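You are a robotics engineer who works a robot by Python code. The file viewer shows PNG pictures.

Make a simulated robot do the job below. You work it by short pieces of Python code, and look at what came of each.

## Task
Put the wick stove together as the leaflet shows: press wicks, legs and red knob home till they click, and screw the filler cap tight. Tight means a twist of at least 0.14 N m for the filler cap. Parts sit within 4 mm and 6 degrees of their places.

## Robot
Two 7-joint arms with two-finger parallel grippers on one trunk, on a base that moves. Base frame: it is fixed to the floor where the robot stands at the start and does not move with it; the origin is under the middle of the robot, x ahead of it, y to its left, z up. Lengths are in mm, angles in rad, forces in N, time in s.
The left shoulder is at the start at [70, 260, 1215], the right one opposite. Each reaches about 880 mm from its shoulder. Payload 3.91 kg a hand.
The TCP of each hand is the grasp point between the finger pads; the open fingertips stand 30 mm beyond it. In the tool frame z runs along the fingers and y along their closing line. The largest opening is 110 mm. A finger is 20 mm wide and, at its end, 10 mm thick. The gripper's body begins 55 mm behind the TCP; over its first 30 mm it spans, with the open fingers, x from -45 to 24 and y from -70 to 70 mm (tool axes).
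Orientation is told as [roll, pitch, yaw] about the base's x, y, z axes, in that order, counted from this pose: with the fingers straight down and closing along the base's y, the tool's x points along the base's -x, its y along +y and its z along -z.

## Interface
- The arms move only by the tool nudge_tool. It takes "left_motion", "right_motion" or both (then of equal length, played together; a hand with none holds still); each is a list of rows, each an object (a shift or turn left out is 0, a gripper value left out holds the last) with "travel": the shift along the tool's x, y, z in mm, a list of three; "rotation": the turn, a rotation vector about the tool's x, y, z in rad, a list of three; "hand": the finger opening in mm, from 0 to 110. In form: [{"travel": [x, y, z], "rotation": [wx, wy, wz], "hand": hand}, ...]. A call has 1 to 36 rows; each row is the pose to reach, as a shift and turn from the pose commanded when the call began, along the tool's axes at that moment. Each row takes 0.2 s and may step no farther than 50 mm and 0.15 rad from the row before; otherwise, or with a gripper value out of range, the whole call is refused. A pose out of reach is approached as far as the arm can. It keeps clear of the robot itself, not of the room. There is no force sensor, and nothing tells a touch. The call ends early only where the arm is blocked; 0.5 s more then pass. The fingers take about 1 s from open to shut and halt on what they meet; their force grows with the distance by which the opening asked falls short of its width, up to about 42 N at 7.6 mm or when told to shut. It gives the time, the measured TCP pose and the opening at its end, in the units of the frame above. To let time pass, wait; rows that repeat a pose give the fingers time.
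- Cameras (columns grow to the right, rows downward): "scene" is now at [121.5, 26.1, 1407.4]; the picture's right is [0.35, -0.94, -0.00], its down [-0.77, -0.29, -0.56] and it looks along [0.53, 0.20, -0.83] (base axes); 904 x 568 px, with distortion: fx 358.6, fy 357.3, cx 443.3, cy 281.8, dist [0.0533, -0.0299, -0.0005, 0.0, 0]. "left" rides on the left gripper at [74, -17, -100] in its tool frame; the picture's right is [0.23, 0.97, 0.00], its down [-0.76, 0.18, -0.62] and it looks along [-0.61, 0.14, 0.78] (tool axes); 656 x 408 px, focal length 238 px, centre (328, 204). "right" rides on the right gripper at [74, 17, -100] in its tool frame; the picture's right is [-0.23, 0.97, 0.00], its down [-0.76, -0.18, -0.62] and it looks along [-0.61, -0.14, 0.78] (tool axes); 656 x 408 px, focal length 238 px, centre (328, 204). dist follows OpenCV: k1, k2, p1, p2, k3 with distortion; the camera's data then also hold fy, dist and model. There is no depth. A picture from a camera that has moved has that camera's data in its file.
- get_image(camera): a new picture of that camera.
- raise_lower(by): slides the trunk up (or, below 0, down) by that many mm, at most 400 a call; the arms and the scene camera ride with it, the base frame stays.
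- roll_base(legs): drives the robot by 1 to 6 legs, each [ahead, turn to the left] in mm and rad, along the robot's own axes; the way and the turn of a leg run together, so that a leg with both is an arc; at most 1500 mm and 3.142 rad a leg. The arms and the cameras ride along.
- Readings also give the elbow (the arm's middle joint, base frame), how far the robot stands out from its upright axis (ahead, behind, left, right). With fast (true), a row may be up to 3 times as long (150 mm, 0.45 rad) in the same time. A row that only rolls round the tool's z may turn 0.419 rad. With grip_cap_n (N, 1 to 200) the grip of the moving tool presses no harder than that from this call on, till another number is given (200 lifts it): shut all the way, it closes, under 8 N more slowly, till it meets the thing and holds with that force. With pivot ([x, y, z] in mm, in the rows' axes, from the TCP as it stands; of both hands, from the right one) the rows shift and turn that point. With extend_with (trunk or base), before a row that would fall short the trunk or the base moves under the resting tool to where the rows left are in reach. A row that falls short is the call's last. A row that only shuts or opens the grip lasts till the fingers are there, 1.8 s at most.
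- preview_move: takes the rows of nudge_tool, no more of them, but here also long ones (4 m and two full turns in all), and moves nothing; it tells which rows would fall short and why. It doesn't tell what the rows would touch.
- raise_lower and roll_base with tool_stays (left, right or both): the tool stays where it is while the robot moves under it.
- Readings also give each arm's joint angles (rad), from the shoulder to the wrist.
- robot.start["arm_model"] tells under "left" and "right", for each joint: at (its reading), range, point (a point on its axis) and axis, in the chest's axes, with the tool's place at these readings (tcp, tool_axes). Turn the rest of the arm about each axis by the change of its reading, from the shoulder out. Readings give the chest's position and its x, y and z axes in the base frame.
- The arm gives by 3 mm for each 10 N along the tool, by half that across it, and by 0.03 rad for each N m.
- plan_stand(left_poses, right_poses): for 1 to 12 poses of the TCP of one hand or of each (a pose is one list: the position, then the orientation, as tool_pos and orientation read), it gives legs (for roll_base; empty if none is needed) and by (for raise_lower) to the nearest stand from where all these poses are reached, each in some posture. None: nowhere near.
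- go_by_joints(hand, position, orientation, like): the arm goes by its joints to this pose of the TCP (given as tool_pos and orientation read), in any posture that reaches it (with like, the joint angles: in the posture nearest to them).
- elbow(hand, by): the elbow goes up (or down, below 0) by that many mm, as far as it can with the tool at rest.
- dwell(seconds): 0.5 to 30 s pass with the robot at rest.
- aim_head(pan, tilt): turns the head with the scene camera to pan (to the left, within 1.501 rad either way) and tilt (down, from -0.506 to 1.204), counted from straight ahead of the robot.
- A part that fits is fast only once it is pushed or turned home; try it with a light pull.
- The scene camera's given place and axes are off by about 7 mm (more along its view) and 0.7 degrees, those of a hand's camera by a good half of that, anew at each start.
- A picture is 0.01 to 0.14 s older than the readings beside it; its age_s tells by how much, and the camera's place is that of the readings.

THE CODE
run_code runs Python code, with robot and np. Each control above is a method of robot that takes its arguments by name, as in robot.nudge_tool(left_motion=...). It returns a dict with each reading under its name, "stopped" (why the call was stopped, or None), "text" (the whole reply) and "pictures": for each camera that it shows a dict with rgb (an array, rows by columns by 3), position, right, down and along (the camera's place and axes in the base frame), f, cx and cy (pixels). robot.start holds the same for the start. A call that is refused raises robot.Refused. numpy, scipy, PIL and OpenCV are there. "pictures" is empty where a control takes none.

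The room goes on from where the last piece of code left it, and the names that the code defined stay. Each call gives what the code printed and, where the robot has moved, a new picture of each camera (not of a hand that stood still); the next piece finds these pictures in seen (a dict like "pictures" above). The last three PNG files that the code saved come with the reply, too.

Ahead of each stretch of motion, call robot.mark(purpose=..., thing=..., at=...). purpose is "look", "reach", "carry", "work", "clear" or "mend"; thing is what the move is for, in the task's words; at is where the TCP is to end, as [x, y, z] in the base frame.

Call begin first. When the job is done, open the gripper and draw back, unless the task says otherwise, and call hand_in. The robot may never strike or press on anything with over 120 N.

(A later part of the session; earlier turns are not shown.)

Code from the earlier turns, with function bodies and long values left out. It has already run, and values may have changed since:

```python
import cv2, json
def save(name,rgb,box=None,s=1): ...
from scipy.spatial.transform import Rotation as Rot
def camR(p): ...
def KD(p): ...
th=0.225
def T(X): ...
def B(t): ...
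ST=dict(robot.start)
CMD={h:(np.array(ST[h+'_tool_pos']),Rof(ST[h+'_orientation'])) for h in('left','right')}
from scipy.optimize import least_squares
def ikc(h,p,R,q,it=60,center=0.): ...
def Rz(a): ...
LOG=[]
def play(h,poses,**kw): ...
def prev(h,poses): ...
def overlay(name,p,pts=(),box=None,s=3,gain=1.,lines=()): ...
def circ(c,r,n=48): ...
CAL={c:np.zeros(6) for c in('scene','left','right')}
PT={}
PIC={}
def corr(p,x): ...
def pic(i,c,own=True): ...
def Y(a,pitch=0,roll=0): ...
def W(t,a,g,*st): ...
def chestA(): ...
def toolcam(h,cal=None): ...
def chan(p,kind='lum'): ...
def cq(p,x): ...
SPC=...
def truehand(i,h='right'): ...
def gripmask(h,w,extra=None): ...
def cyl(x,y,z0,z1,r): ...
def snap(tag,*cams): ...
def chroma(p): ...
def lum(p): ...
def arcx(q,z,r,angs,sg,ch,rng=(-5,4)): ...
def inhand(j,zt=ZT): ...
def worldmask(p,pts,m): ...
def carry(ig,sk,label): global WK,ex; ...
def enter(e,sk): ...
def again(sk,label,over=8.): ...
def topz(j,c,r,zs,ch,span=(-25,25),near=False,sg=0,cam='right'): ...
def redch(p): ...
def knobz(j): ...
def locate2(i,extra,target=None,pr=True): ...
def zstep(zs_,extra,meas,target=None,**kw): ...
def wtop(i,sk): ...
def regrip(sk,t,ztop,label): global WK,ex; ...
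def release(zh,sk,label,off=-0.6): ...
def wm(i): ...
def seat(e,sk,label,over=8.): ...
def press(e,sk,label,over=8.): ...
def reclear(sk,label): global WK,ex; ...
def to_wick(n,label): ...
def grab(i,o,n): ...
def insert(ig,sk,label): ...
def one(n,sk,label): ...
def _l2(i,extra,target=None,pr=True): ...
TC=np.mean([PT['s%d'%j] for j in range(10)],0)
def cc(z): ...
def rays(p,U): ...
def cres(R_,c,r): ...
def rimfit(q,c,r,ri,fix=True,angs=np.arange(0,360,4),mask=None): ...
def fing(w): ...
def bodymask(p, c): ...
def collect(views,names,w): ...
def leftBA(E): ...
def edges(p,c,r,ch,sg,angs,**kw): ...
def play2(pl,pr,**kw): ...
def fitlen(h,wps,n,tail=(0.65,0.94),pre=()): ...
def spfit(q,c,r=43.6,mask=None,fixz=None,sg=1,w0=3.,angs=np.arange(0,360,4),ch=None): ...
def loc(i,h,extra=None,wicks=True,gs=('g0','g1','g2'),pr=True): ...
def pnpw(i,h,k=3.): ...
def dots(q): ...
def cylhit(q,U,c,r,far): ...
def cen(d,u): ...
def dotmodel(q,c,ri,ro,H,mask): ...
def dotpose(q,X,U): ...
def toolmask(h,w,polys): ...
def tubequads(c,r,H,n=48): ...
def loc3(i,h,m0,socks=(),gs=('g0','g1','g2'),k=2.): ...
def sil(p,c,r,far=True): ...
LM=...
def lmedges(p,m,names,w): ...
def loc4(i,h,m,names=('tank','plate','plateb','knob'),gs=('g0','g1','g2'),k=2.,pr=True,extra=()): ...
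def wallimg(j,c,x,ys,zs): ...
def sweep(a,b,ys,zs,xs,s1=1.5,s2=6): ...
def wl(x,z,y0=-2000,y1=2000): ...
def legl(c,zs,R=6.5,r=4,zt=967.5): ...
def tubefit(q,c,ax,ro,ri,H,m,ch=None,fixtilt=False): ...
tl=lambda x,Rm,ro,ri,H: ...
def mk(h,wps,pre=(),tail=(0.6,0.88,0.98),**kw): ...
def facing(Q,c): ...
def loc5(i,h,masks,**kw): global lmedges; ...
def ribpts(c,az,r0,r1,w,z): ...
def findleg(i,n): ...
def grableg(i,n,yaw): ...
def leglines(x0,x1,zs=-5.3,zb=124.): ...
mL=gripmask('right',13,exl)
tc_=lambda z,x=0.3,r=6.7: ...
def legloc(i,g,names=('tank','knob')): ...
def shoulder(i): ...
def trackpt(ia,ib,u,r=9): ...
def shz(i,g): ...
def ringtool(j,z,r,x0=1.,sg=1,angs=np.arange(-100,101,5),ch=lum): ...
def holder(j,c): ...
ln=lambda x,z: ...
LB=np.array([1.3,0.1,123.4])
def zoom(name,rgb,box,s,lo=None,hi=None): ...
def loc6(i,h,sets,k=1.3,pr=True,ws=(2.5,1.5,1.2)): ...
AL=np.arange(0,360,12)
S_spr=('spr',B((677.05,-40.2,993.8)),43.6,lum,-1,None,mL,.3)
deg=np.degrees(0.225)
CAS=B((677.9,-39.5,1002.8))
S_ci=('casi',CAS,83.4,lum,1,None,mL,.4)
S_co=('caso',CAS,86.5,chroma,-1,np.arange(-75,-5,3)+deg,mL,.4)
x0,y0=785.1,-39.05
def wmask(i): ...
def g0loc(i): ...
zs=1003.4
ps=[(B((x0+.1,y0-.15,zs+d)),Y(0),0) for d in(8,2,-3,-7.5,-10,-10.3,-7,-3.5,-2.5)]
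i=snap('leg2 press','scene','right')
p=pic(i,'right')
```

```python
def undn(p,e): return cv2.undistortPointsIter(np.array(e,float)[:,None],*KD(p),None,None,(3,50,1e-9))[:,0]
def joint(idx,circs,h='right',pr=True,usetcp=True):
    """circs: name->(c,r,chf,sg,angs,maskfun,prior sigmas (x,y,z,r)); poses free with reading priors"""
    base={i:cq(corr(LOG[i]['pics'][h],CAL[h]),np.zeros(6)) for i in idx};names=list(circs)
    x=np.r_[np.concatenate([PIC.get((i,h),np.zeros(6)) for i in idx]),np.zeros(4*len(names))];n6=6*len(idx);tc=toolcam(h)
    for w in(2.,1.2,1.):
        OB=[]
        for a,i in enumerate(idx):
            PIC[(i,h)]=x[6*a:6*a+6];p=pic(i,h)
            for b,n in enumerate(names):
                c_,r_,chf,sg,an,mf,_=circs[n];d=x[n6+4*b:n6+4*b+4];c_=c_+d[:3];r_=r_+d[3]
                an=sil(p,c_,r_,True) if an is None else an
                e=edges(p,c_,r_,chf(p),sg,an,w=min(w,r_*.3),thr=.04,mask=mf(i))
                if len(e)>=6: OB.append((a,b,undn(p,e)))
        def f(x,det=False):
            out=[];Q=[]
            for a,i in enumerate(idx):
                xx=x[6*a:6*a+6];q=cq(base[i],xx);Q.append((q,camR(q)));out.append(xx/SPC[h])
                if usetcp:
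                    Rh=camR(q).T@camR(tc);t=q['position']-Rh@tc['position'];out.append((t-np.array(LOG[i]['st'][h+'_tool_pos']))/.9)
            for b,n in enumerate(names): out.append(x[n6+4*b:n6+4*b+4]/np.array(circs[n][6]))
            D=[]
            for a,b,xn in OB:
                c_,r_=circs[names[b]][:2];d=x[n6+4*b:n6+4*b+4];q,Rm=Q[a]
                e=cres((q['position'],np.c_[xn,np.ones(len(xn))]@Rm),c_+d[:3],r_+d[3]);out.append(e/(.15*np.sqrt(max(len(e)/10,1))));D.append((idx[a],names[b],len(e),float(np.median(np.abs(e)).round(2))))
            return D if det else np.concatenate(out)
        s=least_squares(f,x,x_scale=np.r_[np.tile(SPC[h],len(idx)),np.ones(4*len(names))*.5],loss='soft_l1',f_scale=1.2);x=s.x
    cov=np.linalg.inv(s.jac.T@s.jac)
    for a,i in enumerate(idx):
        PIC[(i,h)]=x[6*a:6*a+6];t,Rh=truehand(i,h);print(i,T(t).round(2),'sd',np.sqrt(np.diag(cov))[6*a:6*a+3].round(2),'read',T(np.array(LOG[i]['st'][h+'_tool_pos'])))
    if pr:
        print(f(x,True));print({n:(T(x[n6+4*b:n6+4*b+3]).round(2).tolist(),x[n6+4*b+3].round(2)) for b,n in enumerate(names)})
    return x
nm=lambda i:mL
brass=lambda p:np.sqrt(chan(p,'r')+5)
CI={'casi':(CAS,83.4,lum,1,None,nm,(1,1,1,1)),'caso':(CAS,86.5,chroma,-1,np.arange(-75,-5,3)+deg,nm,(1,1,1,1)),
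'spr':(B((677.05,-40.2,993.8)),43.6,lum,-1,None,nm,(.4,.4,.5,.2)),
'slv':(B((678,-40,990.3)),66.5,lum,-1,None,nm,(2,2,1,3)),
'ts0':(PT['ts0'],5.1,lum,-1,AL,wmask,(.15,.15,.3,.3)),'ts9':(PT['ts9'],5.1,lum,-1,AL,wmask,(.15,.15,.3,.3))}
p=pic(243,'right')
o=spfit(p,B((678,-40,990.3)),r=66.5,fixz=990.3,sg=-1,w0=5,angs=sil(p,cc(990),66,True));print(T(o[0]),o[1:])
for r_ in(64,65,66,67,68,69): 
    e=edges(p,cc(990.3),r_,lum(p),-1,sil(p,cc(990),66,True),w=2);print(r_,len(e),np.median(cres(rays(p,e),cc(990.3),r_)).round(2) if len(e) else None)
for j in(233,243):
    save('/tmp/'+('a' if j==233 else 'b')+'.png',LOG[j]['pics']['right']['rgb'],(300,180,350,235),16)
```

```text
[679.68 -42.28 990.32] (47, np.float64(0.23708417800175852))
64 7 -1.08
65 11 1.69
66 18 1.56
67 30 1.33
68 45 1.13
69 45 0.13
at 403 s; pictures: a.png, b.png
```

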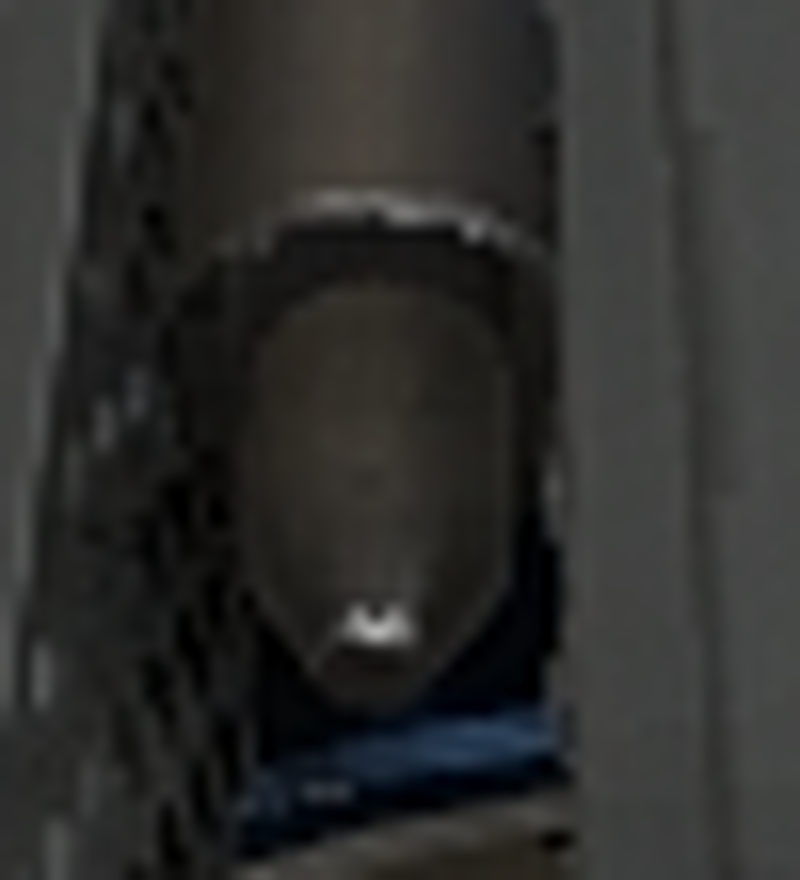

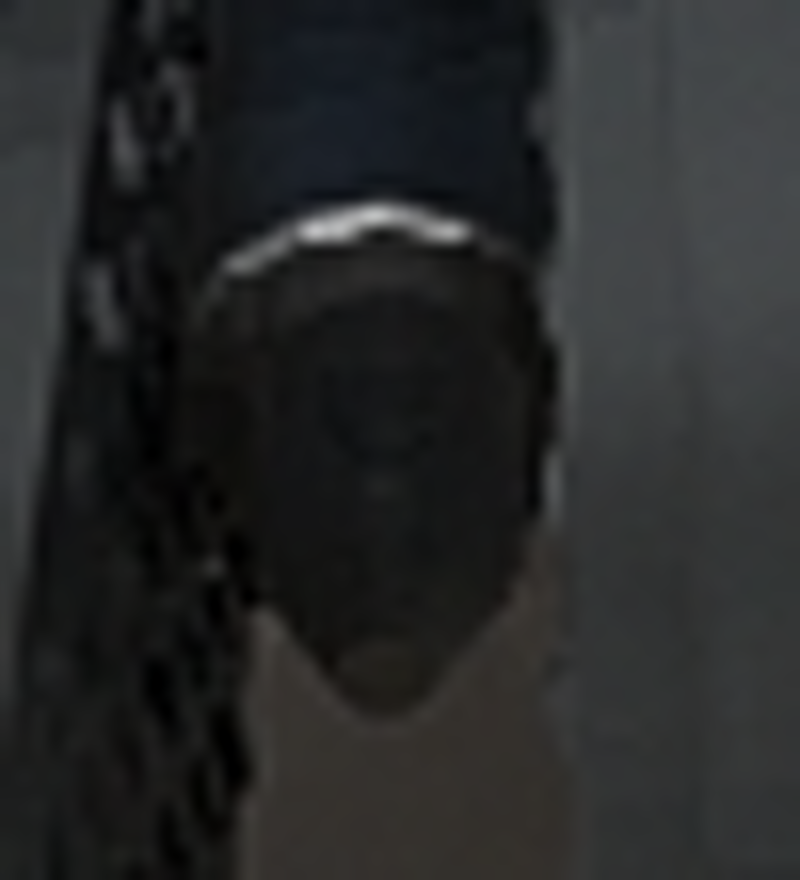

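```python
CI['slv']=(B((678,-40,990.3)),68.5,lum,-1,None,nm,(2,2,1,3))
for j in(241,242,243): PIC[(j,'right')]=np.zeros(6); loc6(j,'right',[S_spr]+[(k,PT[k],5.,lum,-1,AL,wmask(j),.35) for k in('ts0','ts9')],pr=False)
x=joint([241,242,243],CI)
CI2=dict(CI);CI2['tank']=(LM['tank']['c'],LM['tank']['r'],chroma,-1,None,None,(.1,.1,.2,.1))
def tmask(i):
    m=mL.copy();worldmask(pic(i,'right'),cyl(*TC[:2],880,1004,88.5),m);return m
CI2['tank']=CI2['tank'][:5]+(tmask,CI2['tank'][6])
CI2['ts1']=(PT['ts1'],5.1,lum,-1,AL,wmask,(.15,.15,.3,.3))
x=joint([240,241,242,243],CI2)
```

```text
241 [ 783.95  -41.1  1031.28] sd [0.27 0.3  0.33] read [ 785.51  -39.86 1031.4 ]
242 [ 783.68  -39.36 1019.77] sd [0.27 0.27 0.32] read [ 784.9   -38.49 1019.3 ]
243 [ 783.95  -40.33 1004.26] sd [0.24 0.25 0.29] read [ 785.51  -39.86 1005.  ]
[(241, 'casi', 46, 0.07), (241, 'caso', 24, 0.08), (241, 'spr', 35, 0.06), (241, 'slv', 46, 0.04), (241, 'ts0', 30, 0.1), (241, 'ts9', 30, 0.11), (242, 'casi', 46, 0.06), (242, 'caso', 24, 0.1), (242, 'spr', 35, 0.12), (242, 'slv', 47, 0.05), (242, 'ts0', 27, 0.17), (242, 'ts9', 30, 0.1), (243, 'casi', 42, 0.05), (243, 'caso', 22, 0.05), (243, 'spr', 34, 0.08), (243, 'slv', 43, 0.05), (243, 'ts0', 24, 0.12), (243, 'ts9', 30, 0.14)]
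{'casi': ([-0.01, 0.08, -0.37], np.float64(-0.85)), 'caso': ([-0.34, 0.32, 0.38], np.float64(-0.44)), 'spr': ([-0.14, 0.18, 0.21], np.float64(0.07)), 'slv': ([0.2, -1.74, -0.16], np.float64(-0.88)), 'ts0': ([0.06, -0.01, 0.04], np.float64(-0.0)), 'ts9': ([0.06, 0.11, 0.06], np.float64(0.07))}
240 [ 764.27 -164.89 1045.48] sd [0.32 0.25 0.28] read [ 763.92 -165.1  1045.5 ]
241 [ 783.89  -41.28 1031.64] sd [0.24 0.23 0.24] read [ 785.51  -39.86 1031.4 ]
242 [ 783.61  -39.4  1020.07] sd [0.28 0.22 0.26] read [ 784.9   -38.49 1019.3 ]
243 [ 783.9   -40.4  1004.47] sd [0.21 0.21 0.21] read [ 785.51  -39.86 1005.  ]
[(240, 'casi', 26, 0.09), (240, 'caso', 23, 0.15), (240, 'spr', 19, 0.06), (240, 'slv', 27, 0.07), (240, 'ts0', 27, 0.25), (240, 'tank', 33, 0.05), (240, 'ts1', 30, 0.18), (241, 'casi', 46, 0.07), (241, 'caso', 24, 0.13), (241, 'spr', 36, 0.07), (241, 'slv', 46, 0.04), (241, 'ts0', 28, 0.11), (241, 'ts9', 30, 0.11), (241, 'tank', 14, 0.04), (241, 'ts1', 13, 0.05), (242, 'casi', 46, 0.06), (242, 'caso', 24, 0.1), (242, 'spr', 37, 0.11), (242, 'slv', 47, 0.05), (242, 'ts0', 26, 0.17), (242, 'ts9', 30, 0.11), (242, 'ts1', 12, 0.12), (243, 'casi', 42, 0.04), (243, 'caso', 22, 0.03), (243, 'spr', 34, 0.08), (243, 'slv', 43, 0.04), (243, 'ts0', 24, 0.13), (243, 'ts9', 30, 0.15), (243, 'tank', 13, 0.35), (243, 'ts1', 11, 0.14)]
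{'casi': ([-0.17, -0.07, -0.38], np.float64(-0.64)), 'caso': ([-0.1, -0.28, -0.18], np.float64(-0.4)), 'spr': ([-0.24, -0.08, -0.25], np.float64(0.15)), 'slv': ([0.19, -1.82, 0.26], np.float64(-0.96)), 'ts0': ([0.01, -0.14, -0.07], np.float64(0.02)), 'ts9': ([0.02, 0.04, 0.04], np.float64(0.08)), 'tank': ([0.06, 0.04, 0.25], np.float64(0.04)), 'ts1': ([0.01, 0.19, -0.17], np.float64(0.01))}
at 403 s; pictures: none, as the robot has not moved
```

```python
for j in(229,230,236,237,238):
    print(j,LOG[j].get('tag'),T(np.array(LOG[j]['st']['right_tool_pos'])),T(truehand(j)[0]),np.round(LOG[j]['st']['right_orientation'],3))
print({k:T(PT[k]).round(1).tolist() for k in PT if k[0] in 'wl'})
for j,n in((230,'a'),(237,'b')):
    p=pic(j,'right');overlay('/tmp/'+n+'.png',p,lines=[circ(np.r_[PT[k][:2],846],10) for k in PT if k[0]=='w' or k in('l0','l1','l2')],s=2,gain=1.2)
```

```text
229 ring hover [ 586.15 -305.78 1008.  ] [ 585.38 -306.36 1009.51] [0.   0.   1.27]
230 l0 grip [ 586.92 -304.21  947.5 ] [ 585.98 -305.5   949.34] [-0.    0.    1.28]
236 leg2 hover [ 588.12 -366.66 1007.7 ] [ 586.39 -366.06 1008.55] [ 0.   -0.    0.85]
237 l1 grip [ 587.19 -366.24  950.  ] [ 587.07 -366.63  951.37] [ 0.   -0.    0.85]
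238 leg2 lifted [ 588.08 -366.85  986.8 ] [ 586.84 -367.72  988.02] [0.   0.   0.85]
{'l0': [585.2, -305.7, 967.6], 'l1': [586.1, -366.0, 967.5], 'l2': [587.0, -426.8, 967.5], 'leafTR': [443.4, -240.1, 1084.8], 'w0': [755.5, -314.6, 877.2], 'w1': [755.9, -374.4, 877.2], 'w2': [757.0, -434.3, 877.2], 'w3': [757.8, -494.4, 877.2], 'w4': [758.3, -554.7, 877.2], 'w5': [680.6, -315.6, 877.2], 'w6': [681.2, -375.2, 877.2], 'w7': [681.9, -435.7, 877.2], 'w8': [683.1, -495.8, 877.2], 'w9': [683.8, -555.8, 877.2]}
at 403 s; pictures: a.png, b.png
```

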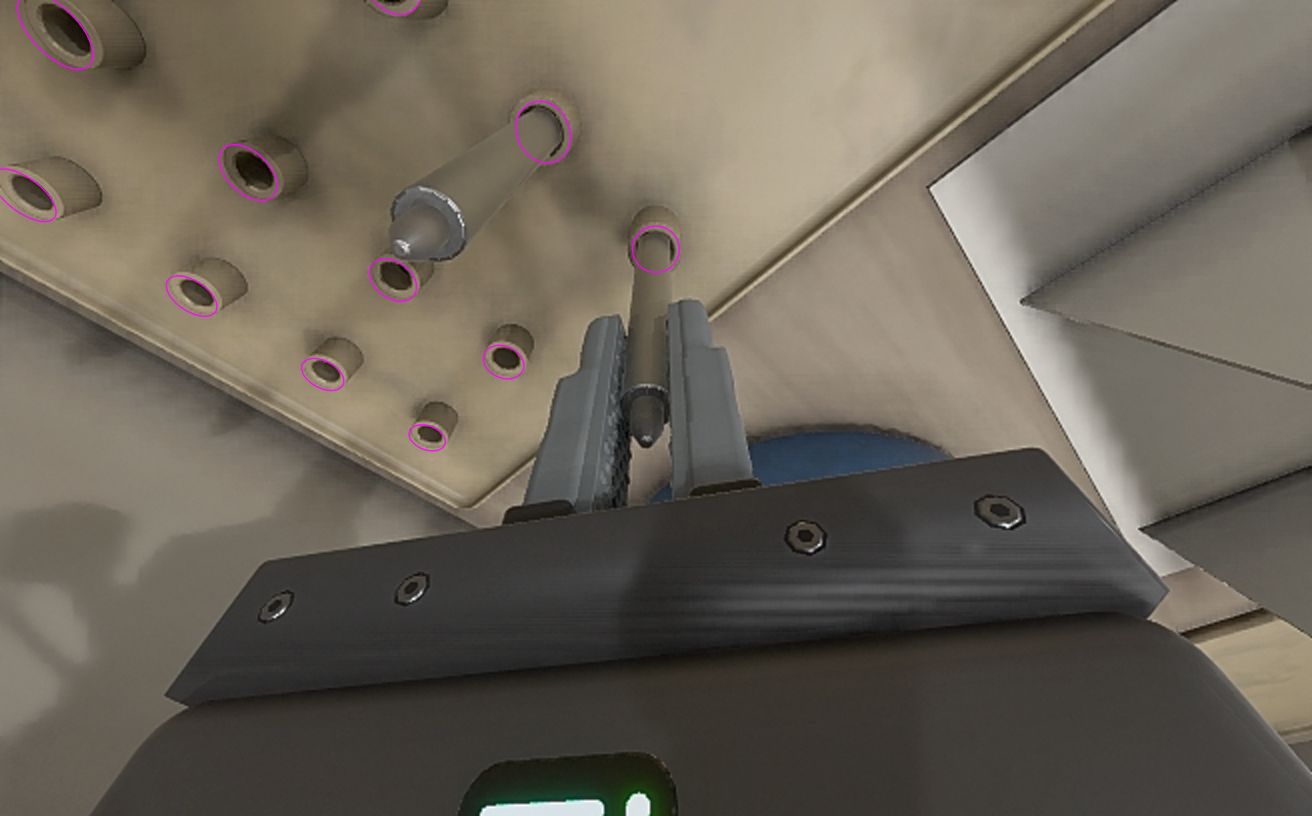

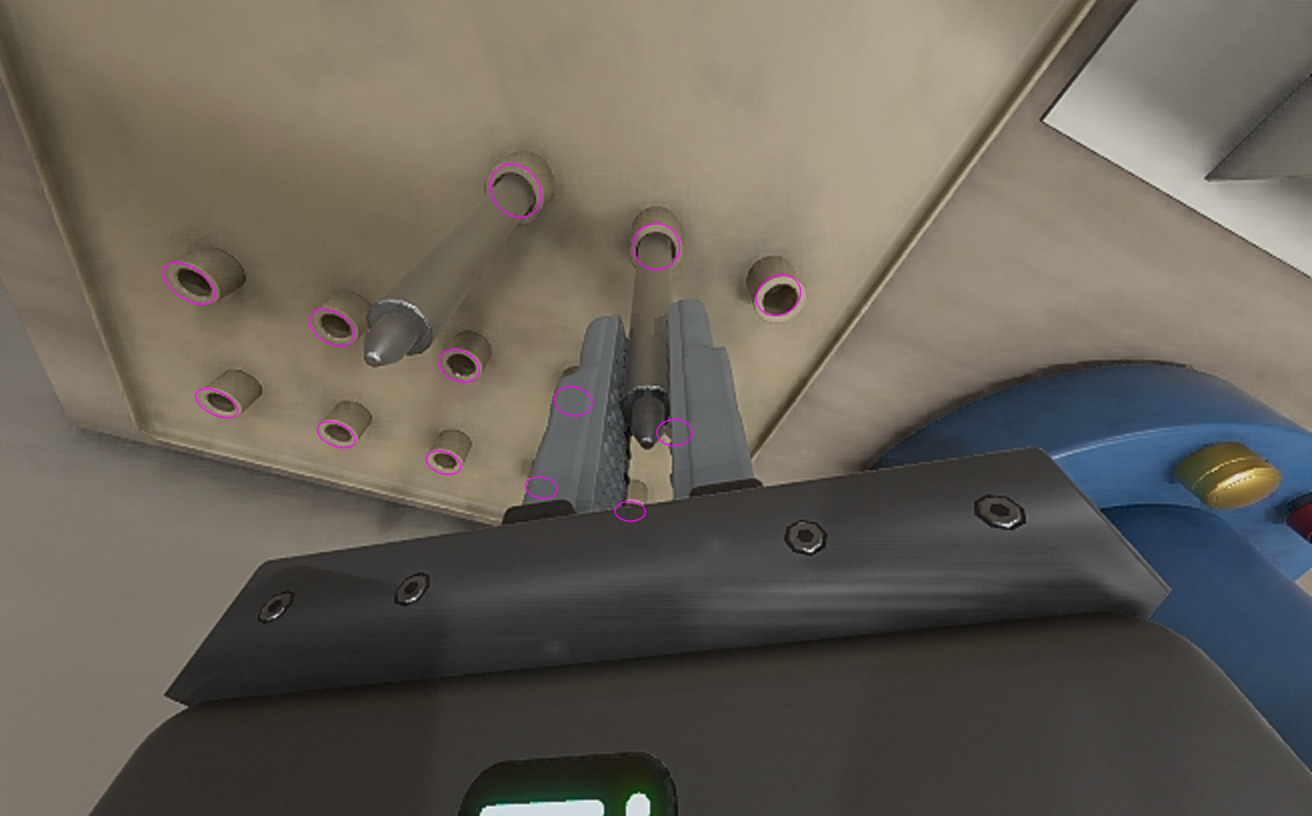

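```python
def hmask(i):
    m=mL.copy();p=pic(i,'right')
    legs={229:('l0','l1','l2'),230:('l0','l1','l2'),236:('l1','l2'),237:('l1','l2'),238:('l2',),239:('l2',),240:('l2',)}[i]
    if i in(229,236): m=gripmask('right',LOG[i]['st']['right_grip_width']).copy()
    for k in legs: worldmask(p,cyl(*PT[k][:2],846,970,9),m)
    return m
HM={i:hmask(i) for i in(229,230,236,237,238,240)}
p=pic(237,'right')
for r_ in(6,6.5,7,7.5): 
    e=edges(p,np.r_[PT['w7'][:2],845],r_,lum(p),1,AL,w=1.5);print(r_,len(e),np.median(cres(rays(p,e),np.r_[PT['w7'][:2],845],r_)).round(2))
CH={k:(np.r_[PT[k][:2],845.],6.3,lum,1,AL,lambda i:HM[i],(1,1,.7,.5)) for k in PT if k[0]=='w' and len(k)==2}
x=joint([229,230,236,237,238,240],CH)
```

```text
6 30 0.49
6.5 30 0.05
7 30 -0.31
7.5 30 -0.64
229 [ 585.57 -305.81 1008.88] sd [0.3  0.36 0.35] read [ 586.15 -305.78 1008.  ]
230 [ 586.8  -305.42  949.77] sd [0.3  0.34 0.32] read [ 586.92 -304.21  947.5 ]
236 [ 587.12 -365.97 1009.09] sd [0.32 0.38 0.33] read [ 588.12 -366.66 1007.7 ]
237 [ 587.49 -367.03  951.15] sd [0.3  0.33 0.35] read [ 587.19 -366.24  950.  ]
238 [ 587.76 -366.99  986.71] sd [0.31 0.38 0.33] read [ 588.08 -366.85  986.8 ]
240 [ 764.69 -166.39 1046.69] sd [0.48 0.54 0.43] read [ 763.92 -165.1  1045.5 ]
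[(229, 'w0', 30, 0.08), (229, 'w1', 30, 0.12), (229, 'w2', 30, 0.11), (229, 'w3', 30, 0.11), (229, 'w4', 11, 0.04), (229, 'w5', 30, 0.09), (229, 'w6', 30, 0.07), (229, 'w7', 30, 0.14), (229, 'w8', 30, 0.17), (230, 'w0', 30, 0.12), (230, 'w1', 30, 0.13), (230, 'w2', 30, 0.07), (230, 'w3', 30, 0.1), (230, 'w5', 30, 0.11), (230, 'w7', 30, 0.15), (230, 'w8', 30, 0.11), (236, 'w0', 30, 0.08), (236, 'w2', 30, 0.12), (236, 'w3', 30, 0.12), (236, 'w4', 30, 0.17), (236, 'w5', 30, 0.1), (236, 'w7', 30, 0.13), (236, 'w8', 30, 0.09), (236, 'w9', 30, 0.1), (237, 'w2', 30, 0.1), (237, 'w3', 30, 0.14), (237, 'w4', 30, 0.1), (237, 'w7', 30, 0.09), (237, 'w8', 13, 0.12), (237, 'w9', 30, 0.09), (238, 'w0', 10, 0.03), (238, 'w2', 30, 0.12), (238, 'w3', 30, 0.17), (238, 'w4', 30, 0.09), (238, 'w7', 30, 0.16), (238, 'w8', 30, 0.13), (238, 'w9', 30, 0.13), (240, 'w0', 30, 0.11), (240, 'w1', 30, 0.13), (240, 'w2', 30, 0.08), (240, 'w3', 30, 0.14), (240, 'w4', 30, 0.09), (240, 'w5', 30, 0.07), (240, 'w6', 30, 0.08), (240, 'w7', 30, 0.1), (240, 'w8', 30, 0.11)]
{'w0': ([-0.13, -0.15, -0.43], np.float64(0.23)), 'w1': ([0.01, -0.09, -0.1], np.float64(0.25)), 'w2': ([-0.22, 0.07, -0.1], np.float64(0.24)), 'w3': ([-0.25, 0.41, 0.08], np.float64(0.26)), 'w4': ([-0.22, 1.29, 0.47], np.float64(0.21)), 'w5': ([-0.2, -0.18, -0.53], np.float64(0.28)), 'w6': ([0.16, -0.51, -0.5], np.float64(0.27)), 'w7': ([0.28, 0.26, -0.35], np.float64(0.36)), 'w8': ([-0.22, 0.58, -0.3], np.float64(0.3)), 'w9': ([0.06, 0.98, -0.08], np.float64(0.28))}
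at 403 s; pictures: none, as the robot has not moved
```

```python
xy=T(CMD['right'][0])[:2]
r=play('right',[(B((*xy,z)),Y(0),0) for z in(1002.6,1003.8,1004.2)])
i=snap('leg2 pull','right')
PIC[(i,'right')]=np.zeros(6);loc6(i,'right',[S_spr]+[(k,PT[k],5.,lum,-1,AL,wmask(i),.35) for k in('ts0','ts9')],pr=False)
x=joint([241,242,243,i],CI,pr=False)
for j in(243,i): print(j,ringtool(j,-7.5,6.85))
a=lum(pic(243,'right'));b=lum(pic(i,'right'))
for box in((200,100,420,175),(10,40,130,175),(305,185,342,230)):
    print(box,cv2.phaseCorrelate(a[box[1]:box[3],box[0]:box[2]].astype(np.float64),b[box[1]:box[3],box[0]:box[2]].astype(np.float64),cv2.createHanningWindow((box[2]-box[0],box[3]-box[1]),cv2.CV_64F)))
```

```text
right T [ 785.6   -39.88 1005.  ] err [ 0.4  -0.68  0.8 ] rot [-1.28 -3.37 -2.  ] w 12.8 t 403.6
log 244 hand by cam [ 783.49  -39.99 1003.74] d [-1.71 -0.79 -0.46] rot [-1.27 -1.6  -0.15]
241 [ 783.96  -41.09 1031.26] sd [0.27 0.28 0.31] read [ 785.51  -39.86 1031.4 ]
242 [ 783.69  -39.34 1019.76] sd [0.27 0.26 0.3 ] read [ 784.9   -38.49 1019.3 ]
243 [ 783.96  -40.32 1004.25] sd [0.23 0.24 0.27] read [ 785.51  -39.86 1005.  ]
244 [ 784.02  -40.28 1004.22] sd [0.22 0.24 0.27] read [ 785.6   -39.88 1005.  ]
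243 (array([ 1.83, -1.12,  6.71]), 35)
244 (array([ 1.82, -1.13,  6.73]), 35)
(200, 100, 420, 175) ((0.4527837021126828, 0.4654231627472356), 0.9019906543044895)
(10, 40, 130, 175) ((-0.06354194637290078, 0.37544501542225817), 0.9843536687591108)
(305, 185, 342, 230) ((0.01994742483316614, 0.5825596810470444), 0.9906452661437001)
at 404 s; pictures: scene
```

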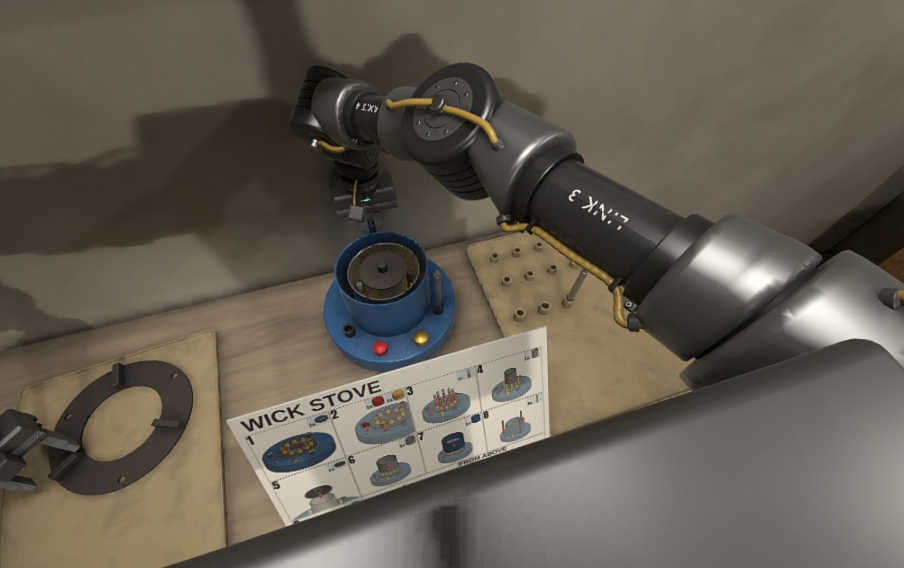

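```python
robot.mark(purpose='clear',thing='leg 2',at=B((785,-40,1062)).tolist())
r=play('right',[(B((*xy,1002.8)),Y(0),0),(B((*xy,1002.8)),Y(0),22)])
i=snap('leg2 released','scene','right')
PIC[(i,'right')]=np.zeros(6);loc6(i,'right',[S_spr]+[(k,PT[k],5.,lum,-1,AL,wmask(i),.35) for k in('ts0','ts9')],pr=False)
x=joint([241,242,244,i],CI,pr=False)
def tipuv(j,box=(312,190,338,230)):
    return lum(pic(j,'right'))[box[1]:box[3],box[0]:box[2]]
t0,R0=truehand(244);t1,R1=truehand(i)
X=t0+R0@np.array([1.5,-.5,-6.5]);ln=[circ(X,6.85)];tp_=t0+R0@np.array([1.5,-.5,-19.8])
overlay('/tmp/a.png',pic(244,'right'),pts=[tp_],lines=ln,box=(295,150,355,235),s=11,gain=1.6)
overlay('/tmp/b.png',pic(i,'right'),pts=[tp_],lines=ln,box=(295,150,355,235),s=11,gain=1.6)
Y3=1.05
ps=mk('right',[W((785,-40,1040),0,24),W((784,-44,1063),0,28),W((755,-160,1062),.25,28),W((660,-330,1045),.75,28),W((590,-420,1018),Y3,28),W((587.8,-427.1,1008),Y3,28)])
print(len(ps),prev('right',ps))
ps2=ps[-1:]+[(B((587.8,-427.1,990)),Y(Y3),0),(B((600,-330,1040)),Y(1.3),0),(B((580,-150,1100)),Y(1.7),0),(B((600,20,1080)),Y(2.09),0),(B((625,51,1030)),Y(2.09),0),(B((625,51,993)),Y(2.09),0)]
print(prev('right',ps2))
```

```text
right T [ 784.94  -38.29 1003.  ] err [-0.26  0.91  0.2 ] rot [ 0.22 -0.97 -1.  ] w 21.9 t 404.6
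log 245 hand by cam [ 784.72  -38.25 1003.03] d [-0.48  0.95  0.23] rot [-0.86 -2.91 -0.11]
241 [ 783.97  -41.09 1031.42] sd [0.27 0.28 0.31] read [ 785.51  -39.86 1031.4 ]
242 [ 783.69  -39.33 1019.92] sd [0.26 0.26 0.3 ] read [ 784.9   -38.49 1019.3 ]
244 [ 784.02  -40.28 1004.37] sd [0.23 0.24 0.27] read [ 785.6   -39.88 1005.  ]
245 [ 784.53  -38.75 1002.21] sd [0.23 0.24 0.28] read [ 784.94  -38.29 1003.  ]
17 every row is in reach
every row is in reach
at 405 s; pictures: scene, right, a.png, b.png
```

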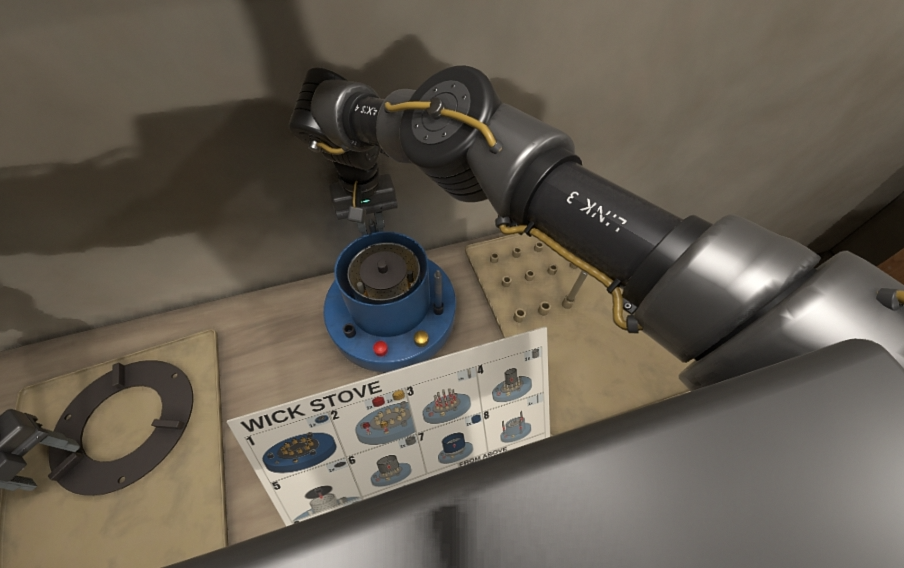

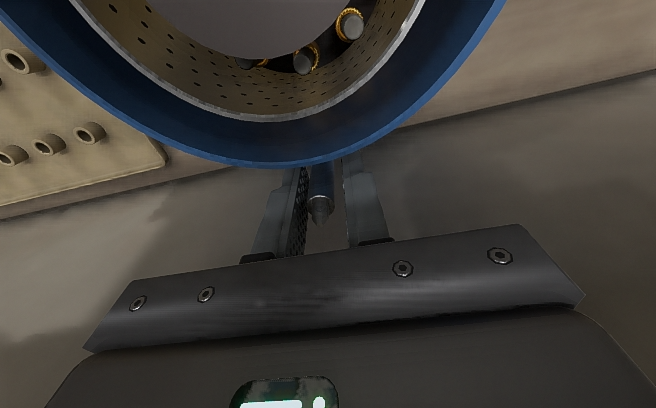

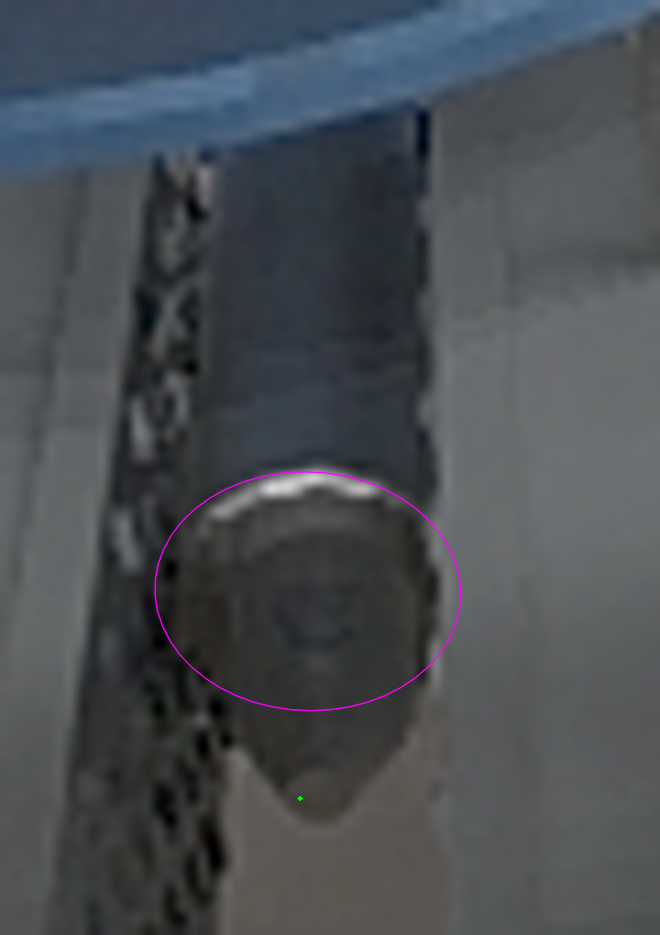

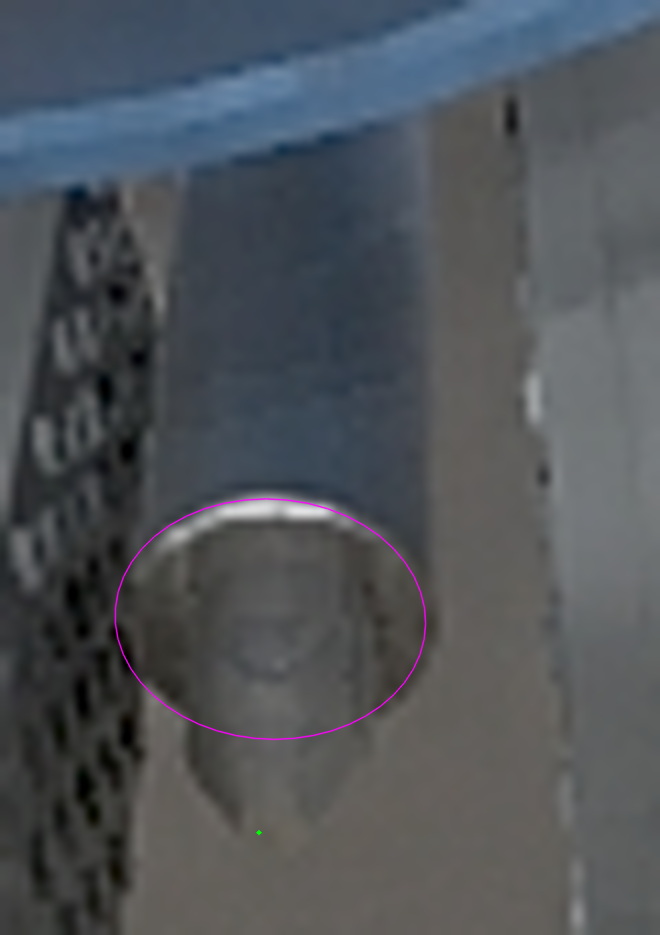

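```python
wp=[W((784.5,-40,1040),0,25),W((783.5,-43,1064),0,28),W((755,-160,1064),.25,28),W((660,-330,1047),.75,28),W((590,-420,1018),Y3,28),W((587.8,-427.1,1008),Y3,28)]
ps=mk('right',wp)
print([(T(p).round(0).tolist()) for p,_,_ in ps[:5]])
assert all(abs(T(p)[1]+40.4)<4 for p,_,_ in ps[:4] if p[2]<1058 and T(p)[0]>770 and T(p)[1]>-100)
robot.mark(purpose='reach',thing='leg 3',at=B((587,-427,949.5)).tolist())
print(prev('right',ps));r=play('right',ps)
i=snap('leg3 hover','scene','right')
o=findleg(i,'l2');t,Rh=truehand(i);print(T(o[0]),o[1:],Rh.T@(o[0]-t))
```

```text
[[785.0, -39.0, 1020.0], [784.0, -41.0, 1052.0], [781.0, -55.0, 1064.0], [771.0, -93.0, 1064.0], [760.0, -139.0, 1064.0]]
every row is in reach
right T [ 587.92 -427.14 1007.8 ] err [ 0.12 -0.04 -0.2 ] rot [  2.05  -5.47 226.99] w 27.7 t 408.3
log 246 hand by cam [ 588.55 -426.86 1007.96] d [ 0.75  0.24 -0.04] rot [ 0.54 -1.54  2.61]
[ 588.19 -426.91  957.  ] (40, np.float64(0.30574150625890617)) [ 0.29  0.48 50.96]
at 408 s; pictures: scene, right
```

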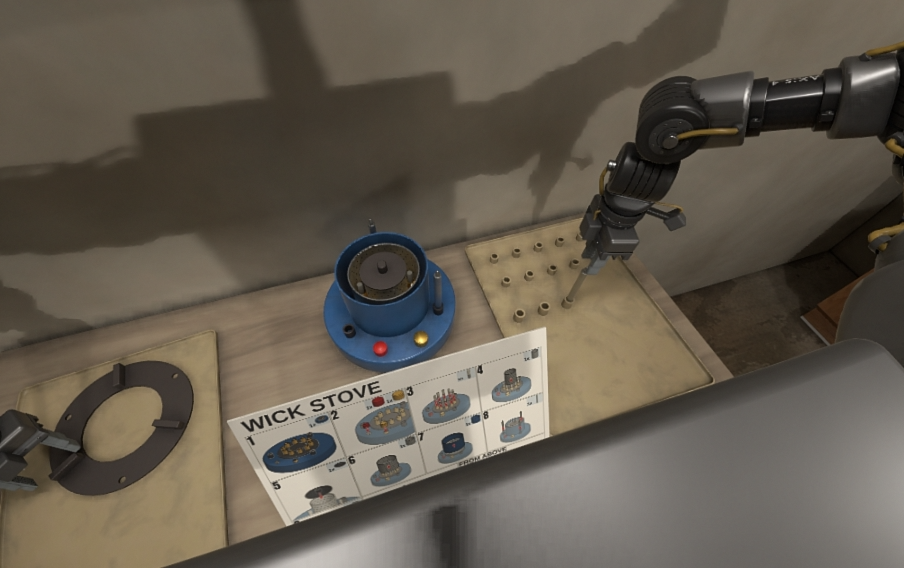

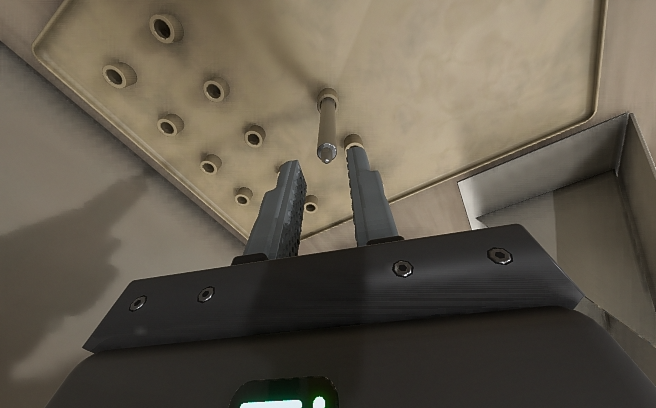

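```python
R0=np.diag([-1.,1.,-1.])
Y3=float(np.arctan2(*(Rz(-th)@CMD['right'][1]@R0)[[1,0],0]));print(Y3,Rot.from_matrix(Y(Y3)@CMD['right'][1].T).as_rotvec()*1000)
def casfit(j):
    p=pic(j,'scene');c=CAS.copy();L_=lum(p)
    for it in range(3):
        E_=edges(p,c,83.7,L_,1,np.arange(0,360,4),w=4 if it==0 else 2.5,thr=.03);R_=rays(p,E_)
        s=least_squares(lambda x:cres(R_,np.r_[x[:2],1002.8],x[2]),np.r_[c[:2],83.7],loss='cauchy',f_scale=.4);c=np.r_[s.x[:2],1002.8]
    sp=spfit(p,B((677.05,-40.2,993.8)),fixz=993.8,sg=0)
    print(j,LOG[j].get('tag'),'cas',T(c)[:2].round(2),len(E_),'spr',T(sp[0])[:2].round(2),'diff',T(c-sp[0])[:2].round(2))
casfit(246)
i=grableg(246,'l2',Y3)
HM[246]=gripmask('right',28).copy();HM[i]=mL.copy()
for j in(246,i): worldmask(pic(j,'right'),cyl(*PT['l2'][:2],846,970,9),HM[j])
x=joint([229,230,236,237,238,246,i],CH,pr=False)
```

```text
1.2745489797550174 [-1.71  1.84  0.  ]
246 leg3 hover cas [678.07 -39.06] 90 spr [677.03 -39.95] diff [1.04 0.89]
leg [ 588.19 -426.91  957.  ] (40, np.float64(0.30574150625890617)) in tool [ 0.29  0.48 50.96]
right T [ 590.31 -426.55  949.2 ] err [ 2.8   0.58 -0.3 ] rot [ 2.78 -3.21  0.45] w 12.7 t 410.2
log 247 hand by cam [ 587.78 -426.51  949.86] d [0.26 0.62 0.36] rot [ 3.29 -1.09  1.78]
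229 [ 585.87 -305.95 1008.58] sd [0.3  0.36 0.36] read [ 586.15 -305.78 1008.  ]
230 [ 587.13 -305.5   949.67] sd [0.31 0.34 0.33] read [ 586.92 -304.21  947.5 ]
236 [ 587.25 -365.96 1008.99] sd [0.31 0.37 0.31] read [ 588.12 -366.66 1007.7 ]
237 [ 587.73 -367.05  951.13] sd [0.3  0.32 0.34] read [ 587.19 -366.24  950.  ]
238 [ 588.08 -366.97  986.52] sd [0.31 0.35 0.31] read [ 588.08 -366.85  986.8 ]
246 [ 587.77 -426.44 1007.73] sd [0.35 0.37 0.34] read [ 587.92 -427.14 1007.8 ]
247 [ 587.82 -427.39  950.  ] sd [0.28 0.35 0.33] read [ 590.31 -426.55  949.2 ]
at 410 s; pictures: scene, right
```

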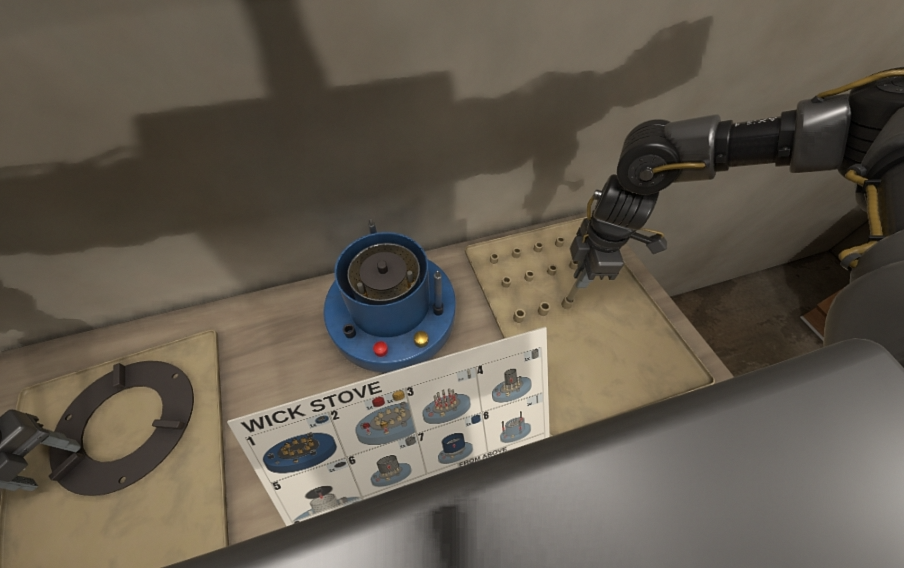

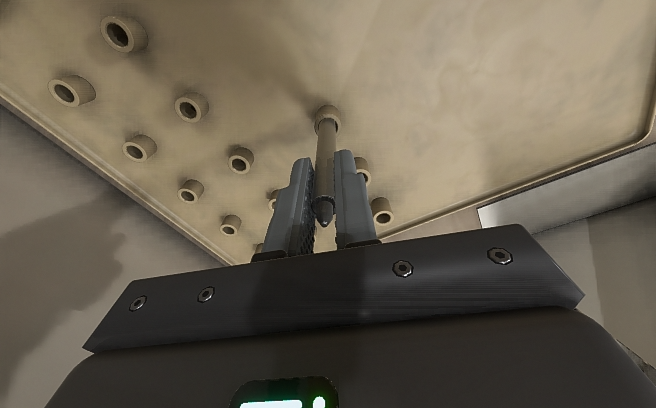

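```python
for j,n in((230,'l0'),(237,'l1'),(247,'l2')):
    t,Rh=truehand(j);print(j,'holder in tool',(Rh.T@(np.r_[PT[n][:2],826]-t)).round(2),'ring',ringtool(j,t[2]-845,8.4,sg=1,angs=np.arange(-70,71,5)),'sh',ringtool(j,t[2]-957,6.6))
LB=np.array([1.5,0.1,123.7]);Y4=np.radians(120)
tgt=T(PT['g2']-Y(Y4)@LB)+[0,0,5]-np.array([-1,0.1,.5]);print(tgt)
p0=T(CMD['right'][0])
pre=[(B((*p0[:2],z)),Y(Y3),0) for z in(955,968,986)]
wp=[W((586,-415,1012),Y3+.02,0),W((572,-300,1042),1.5,0),W((556,-140,1047),1.8,0),W((555,-40,1047),1.98,0),W((580,32,1045),Y4,0),W((615,52,1039),Y4,0),W(tgt,Y4,0)]
ps=mk('right',wp,pre=pre,step=38)
print(len(ps),prev('right',ps))
for p,R,_ in ps:
    e=p+R@LB;print(T(p).round(0),'cas',(np.linalg.norm(e[:2]-CAS[:2])-86.3-7).round(0),'leg1',(np.linalg.norm(e[:2]-PT['g1'][:2])-14).round(0),'endz',e[2].round(0))
c,A=chestA();q=np.array(ST['right_joint angles'])
for p_,R_,g in ps+[(B((*tgt[:2],993)),Y(Y4),0)]:
    q,e,P_=ikc('right',A.T@(p_-c),A.T@R_,q,15,.05);q,e,P_=ikc('right',A.T@(p_-c),A.T@R_,q,15);P_=P_@A.T+c
print(q.round(2),[T(x).round(0) for x in P_[1:]])
```

```text
230 holder in tool [  0.79   2.23 123.67] ring (array([-0.6 ,  0.24,  8.72]), 29) sh (array([ 2.44, -0.46,  6.2 ]), 41)
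237 holder in tool [  0.93   1.88 125.13] ring (array([-1.39,  0.38,  8.67]), 29) sh (array([ 0.79, -0.64,  6.29]), 41)
247 holder in tool [  0.01   1.24 124.  ] ring (array([-0.88,  0.22,  8.09]), 16) sh (array([ 0.21, -0.56,  6.28]), 41)
[ 624.85   52.48 1030.19]
21 every row is in reach
[ 588. -427.  955.] cas 306.0 leg1 285.0 endz 831.0
[ 588. -427.  968.] cas 306.0 leg1 285.0 endz 844.0
[ 588. -427.  986.] cas 306.0 leg1 285.0 endz 862.0
[ 585. -411. 1015.] cas 291.0 leg1 269.0 endz 891.0
[ 582. -381. 1028.] cas 263.0 leg1 240.0 endz 904.0
[ 577. -343. 1037.] cas 228.0 leg1 204.0 endz 913.0
[ 573. -304. 1042.] cas 193.0 leg1 168.0 endz 918.0
[ 568. -269. 1044.] cas 162.0 leg1 136.0 endz 920.0
[ 564. -233. 1045.] cas 133.0 leg1 105.0 endz 922.0
[ 560. -197. 1046.] cas 105.0 leg1 79.0 endz 923.0
[ 557. -161. 1047.] cas 79.0 leg1 60.0 endz 923.0
[ 555. -126. 1047.] cas 57.0 leg1 55.0 endz 923.0
[ 552.  -89. 1047.] cas 42.0 leg1 69.0 endz 923.0
[ 553.  -53. 1047.] cas 32.0 leg1 91.0 endz 923.0
[ 561.  -18. 1047.] cas 25.0 leg1 115.0 endz 923.0
[ 573.   17. 1046.] cas 25.0 leg1 142.0 endz 922.0
[ 593.   44. 1043.] cas 24.0 leg1 163.0 endz 920.0
[ 612.   49. 1035.] cas 15.0 leg1 166.0 endz 912.0
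[ 621.   51. 1032.] cas 12.0 leg1 168.0 endz 908.0
[ 624.   52. 1030.] cas 12.0 leg1 169.0 endz 907.0
[ 625.   52. 1030.] cas 11.0 leg1 169.0 endz 906.0
[ 1.63 -0.23 -1.99  1.35 -1.16  0.15  1.08] [array([ 213., -276., 1340.]), array([ 323., -250., 1346.]), array([ 575., -162., 1348.]), array([ 614.,   52., 1260.]), array([ 625.,   52., 1183.]), array([ 625.,   52., 1128.])]
at 410 s; pictures: scene
```

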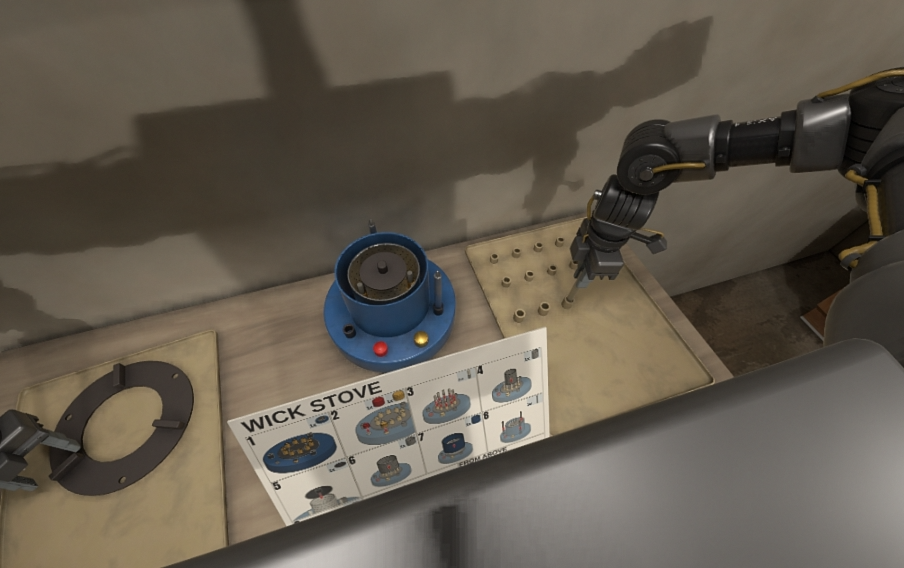

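```python
LB=np.array([1.0,0.1,123.7])
tgt=T(PT['g2']-Y(Y4)@LB)+[0,0,5]-np.array([-1,0.1,.5])
wp[-1]=W(tgt,Y4,0);ps=mk('right',wp,pre=pre,step=38)
robot.mark(purpose='carry',thing='leg 3',at=B(tgt).tolist())
r=play('right',ps)
i=snap('leg3 hover g2','scene','right')
p=pic(i,'right')
overlay('/tmp/b.png',p,lines=[circ(CAS,86.3,96),circ(LM['tank']['c'],139.47,96),circ(LM['spr']['c'],43.6),circ(PT['g2'],10.2)]+[circ(PT[k],5) for k in ('ts6','ts7','ts8')],s=2,gain=1.2)
t,Rh=truehand(i);ps_=pic(i,'scene')
overlay('/tmp/a.png',ps_,lines=[circ(PT['g2'],10.2),circ(t+Rh@LB,7)],box=(315,280,385,350),s=14,gain=1.6)
```

```text
right T [ 624.03   51.99 1030.1 ] err [-1.07 -0.06 -0.09] rot [ 2.36  6.28 -2.39] w 12.7 t 414.6
log 248 hand by cam [ 624.01   51.52 1030.01] d [-1.09 -0.52 -0.18] rot [ 4.48  3.84 -3.83]
at 415 s; pictures: scene, right, b.png, a.png
```

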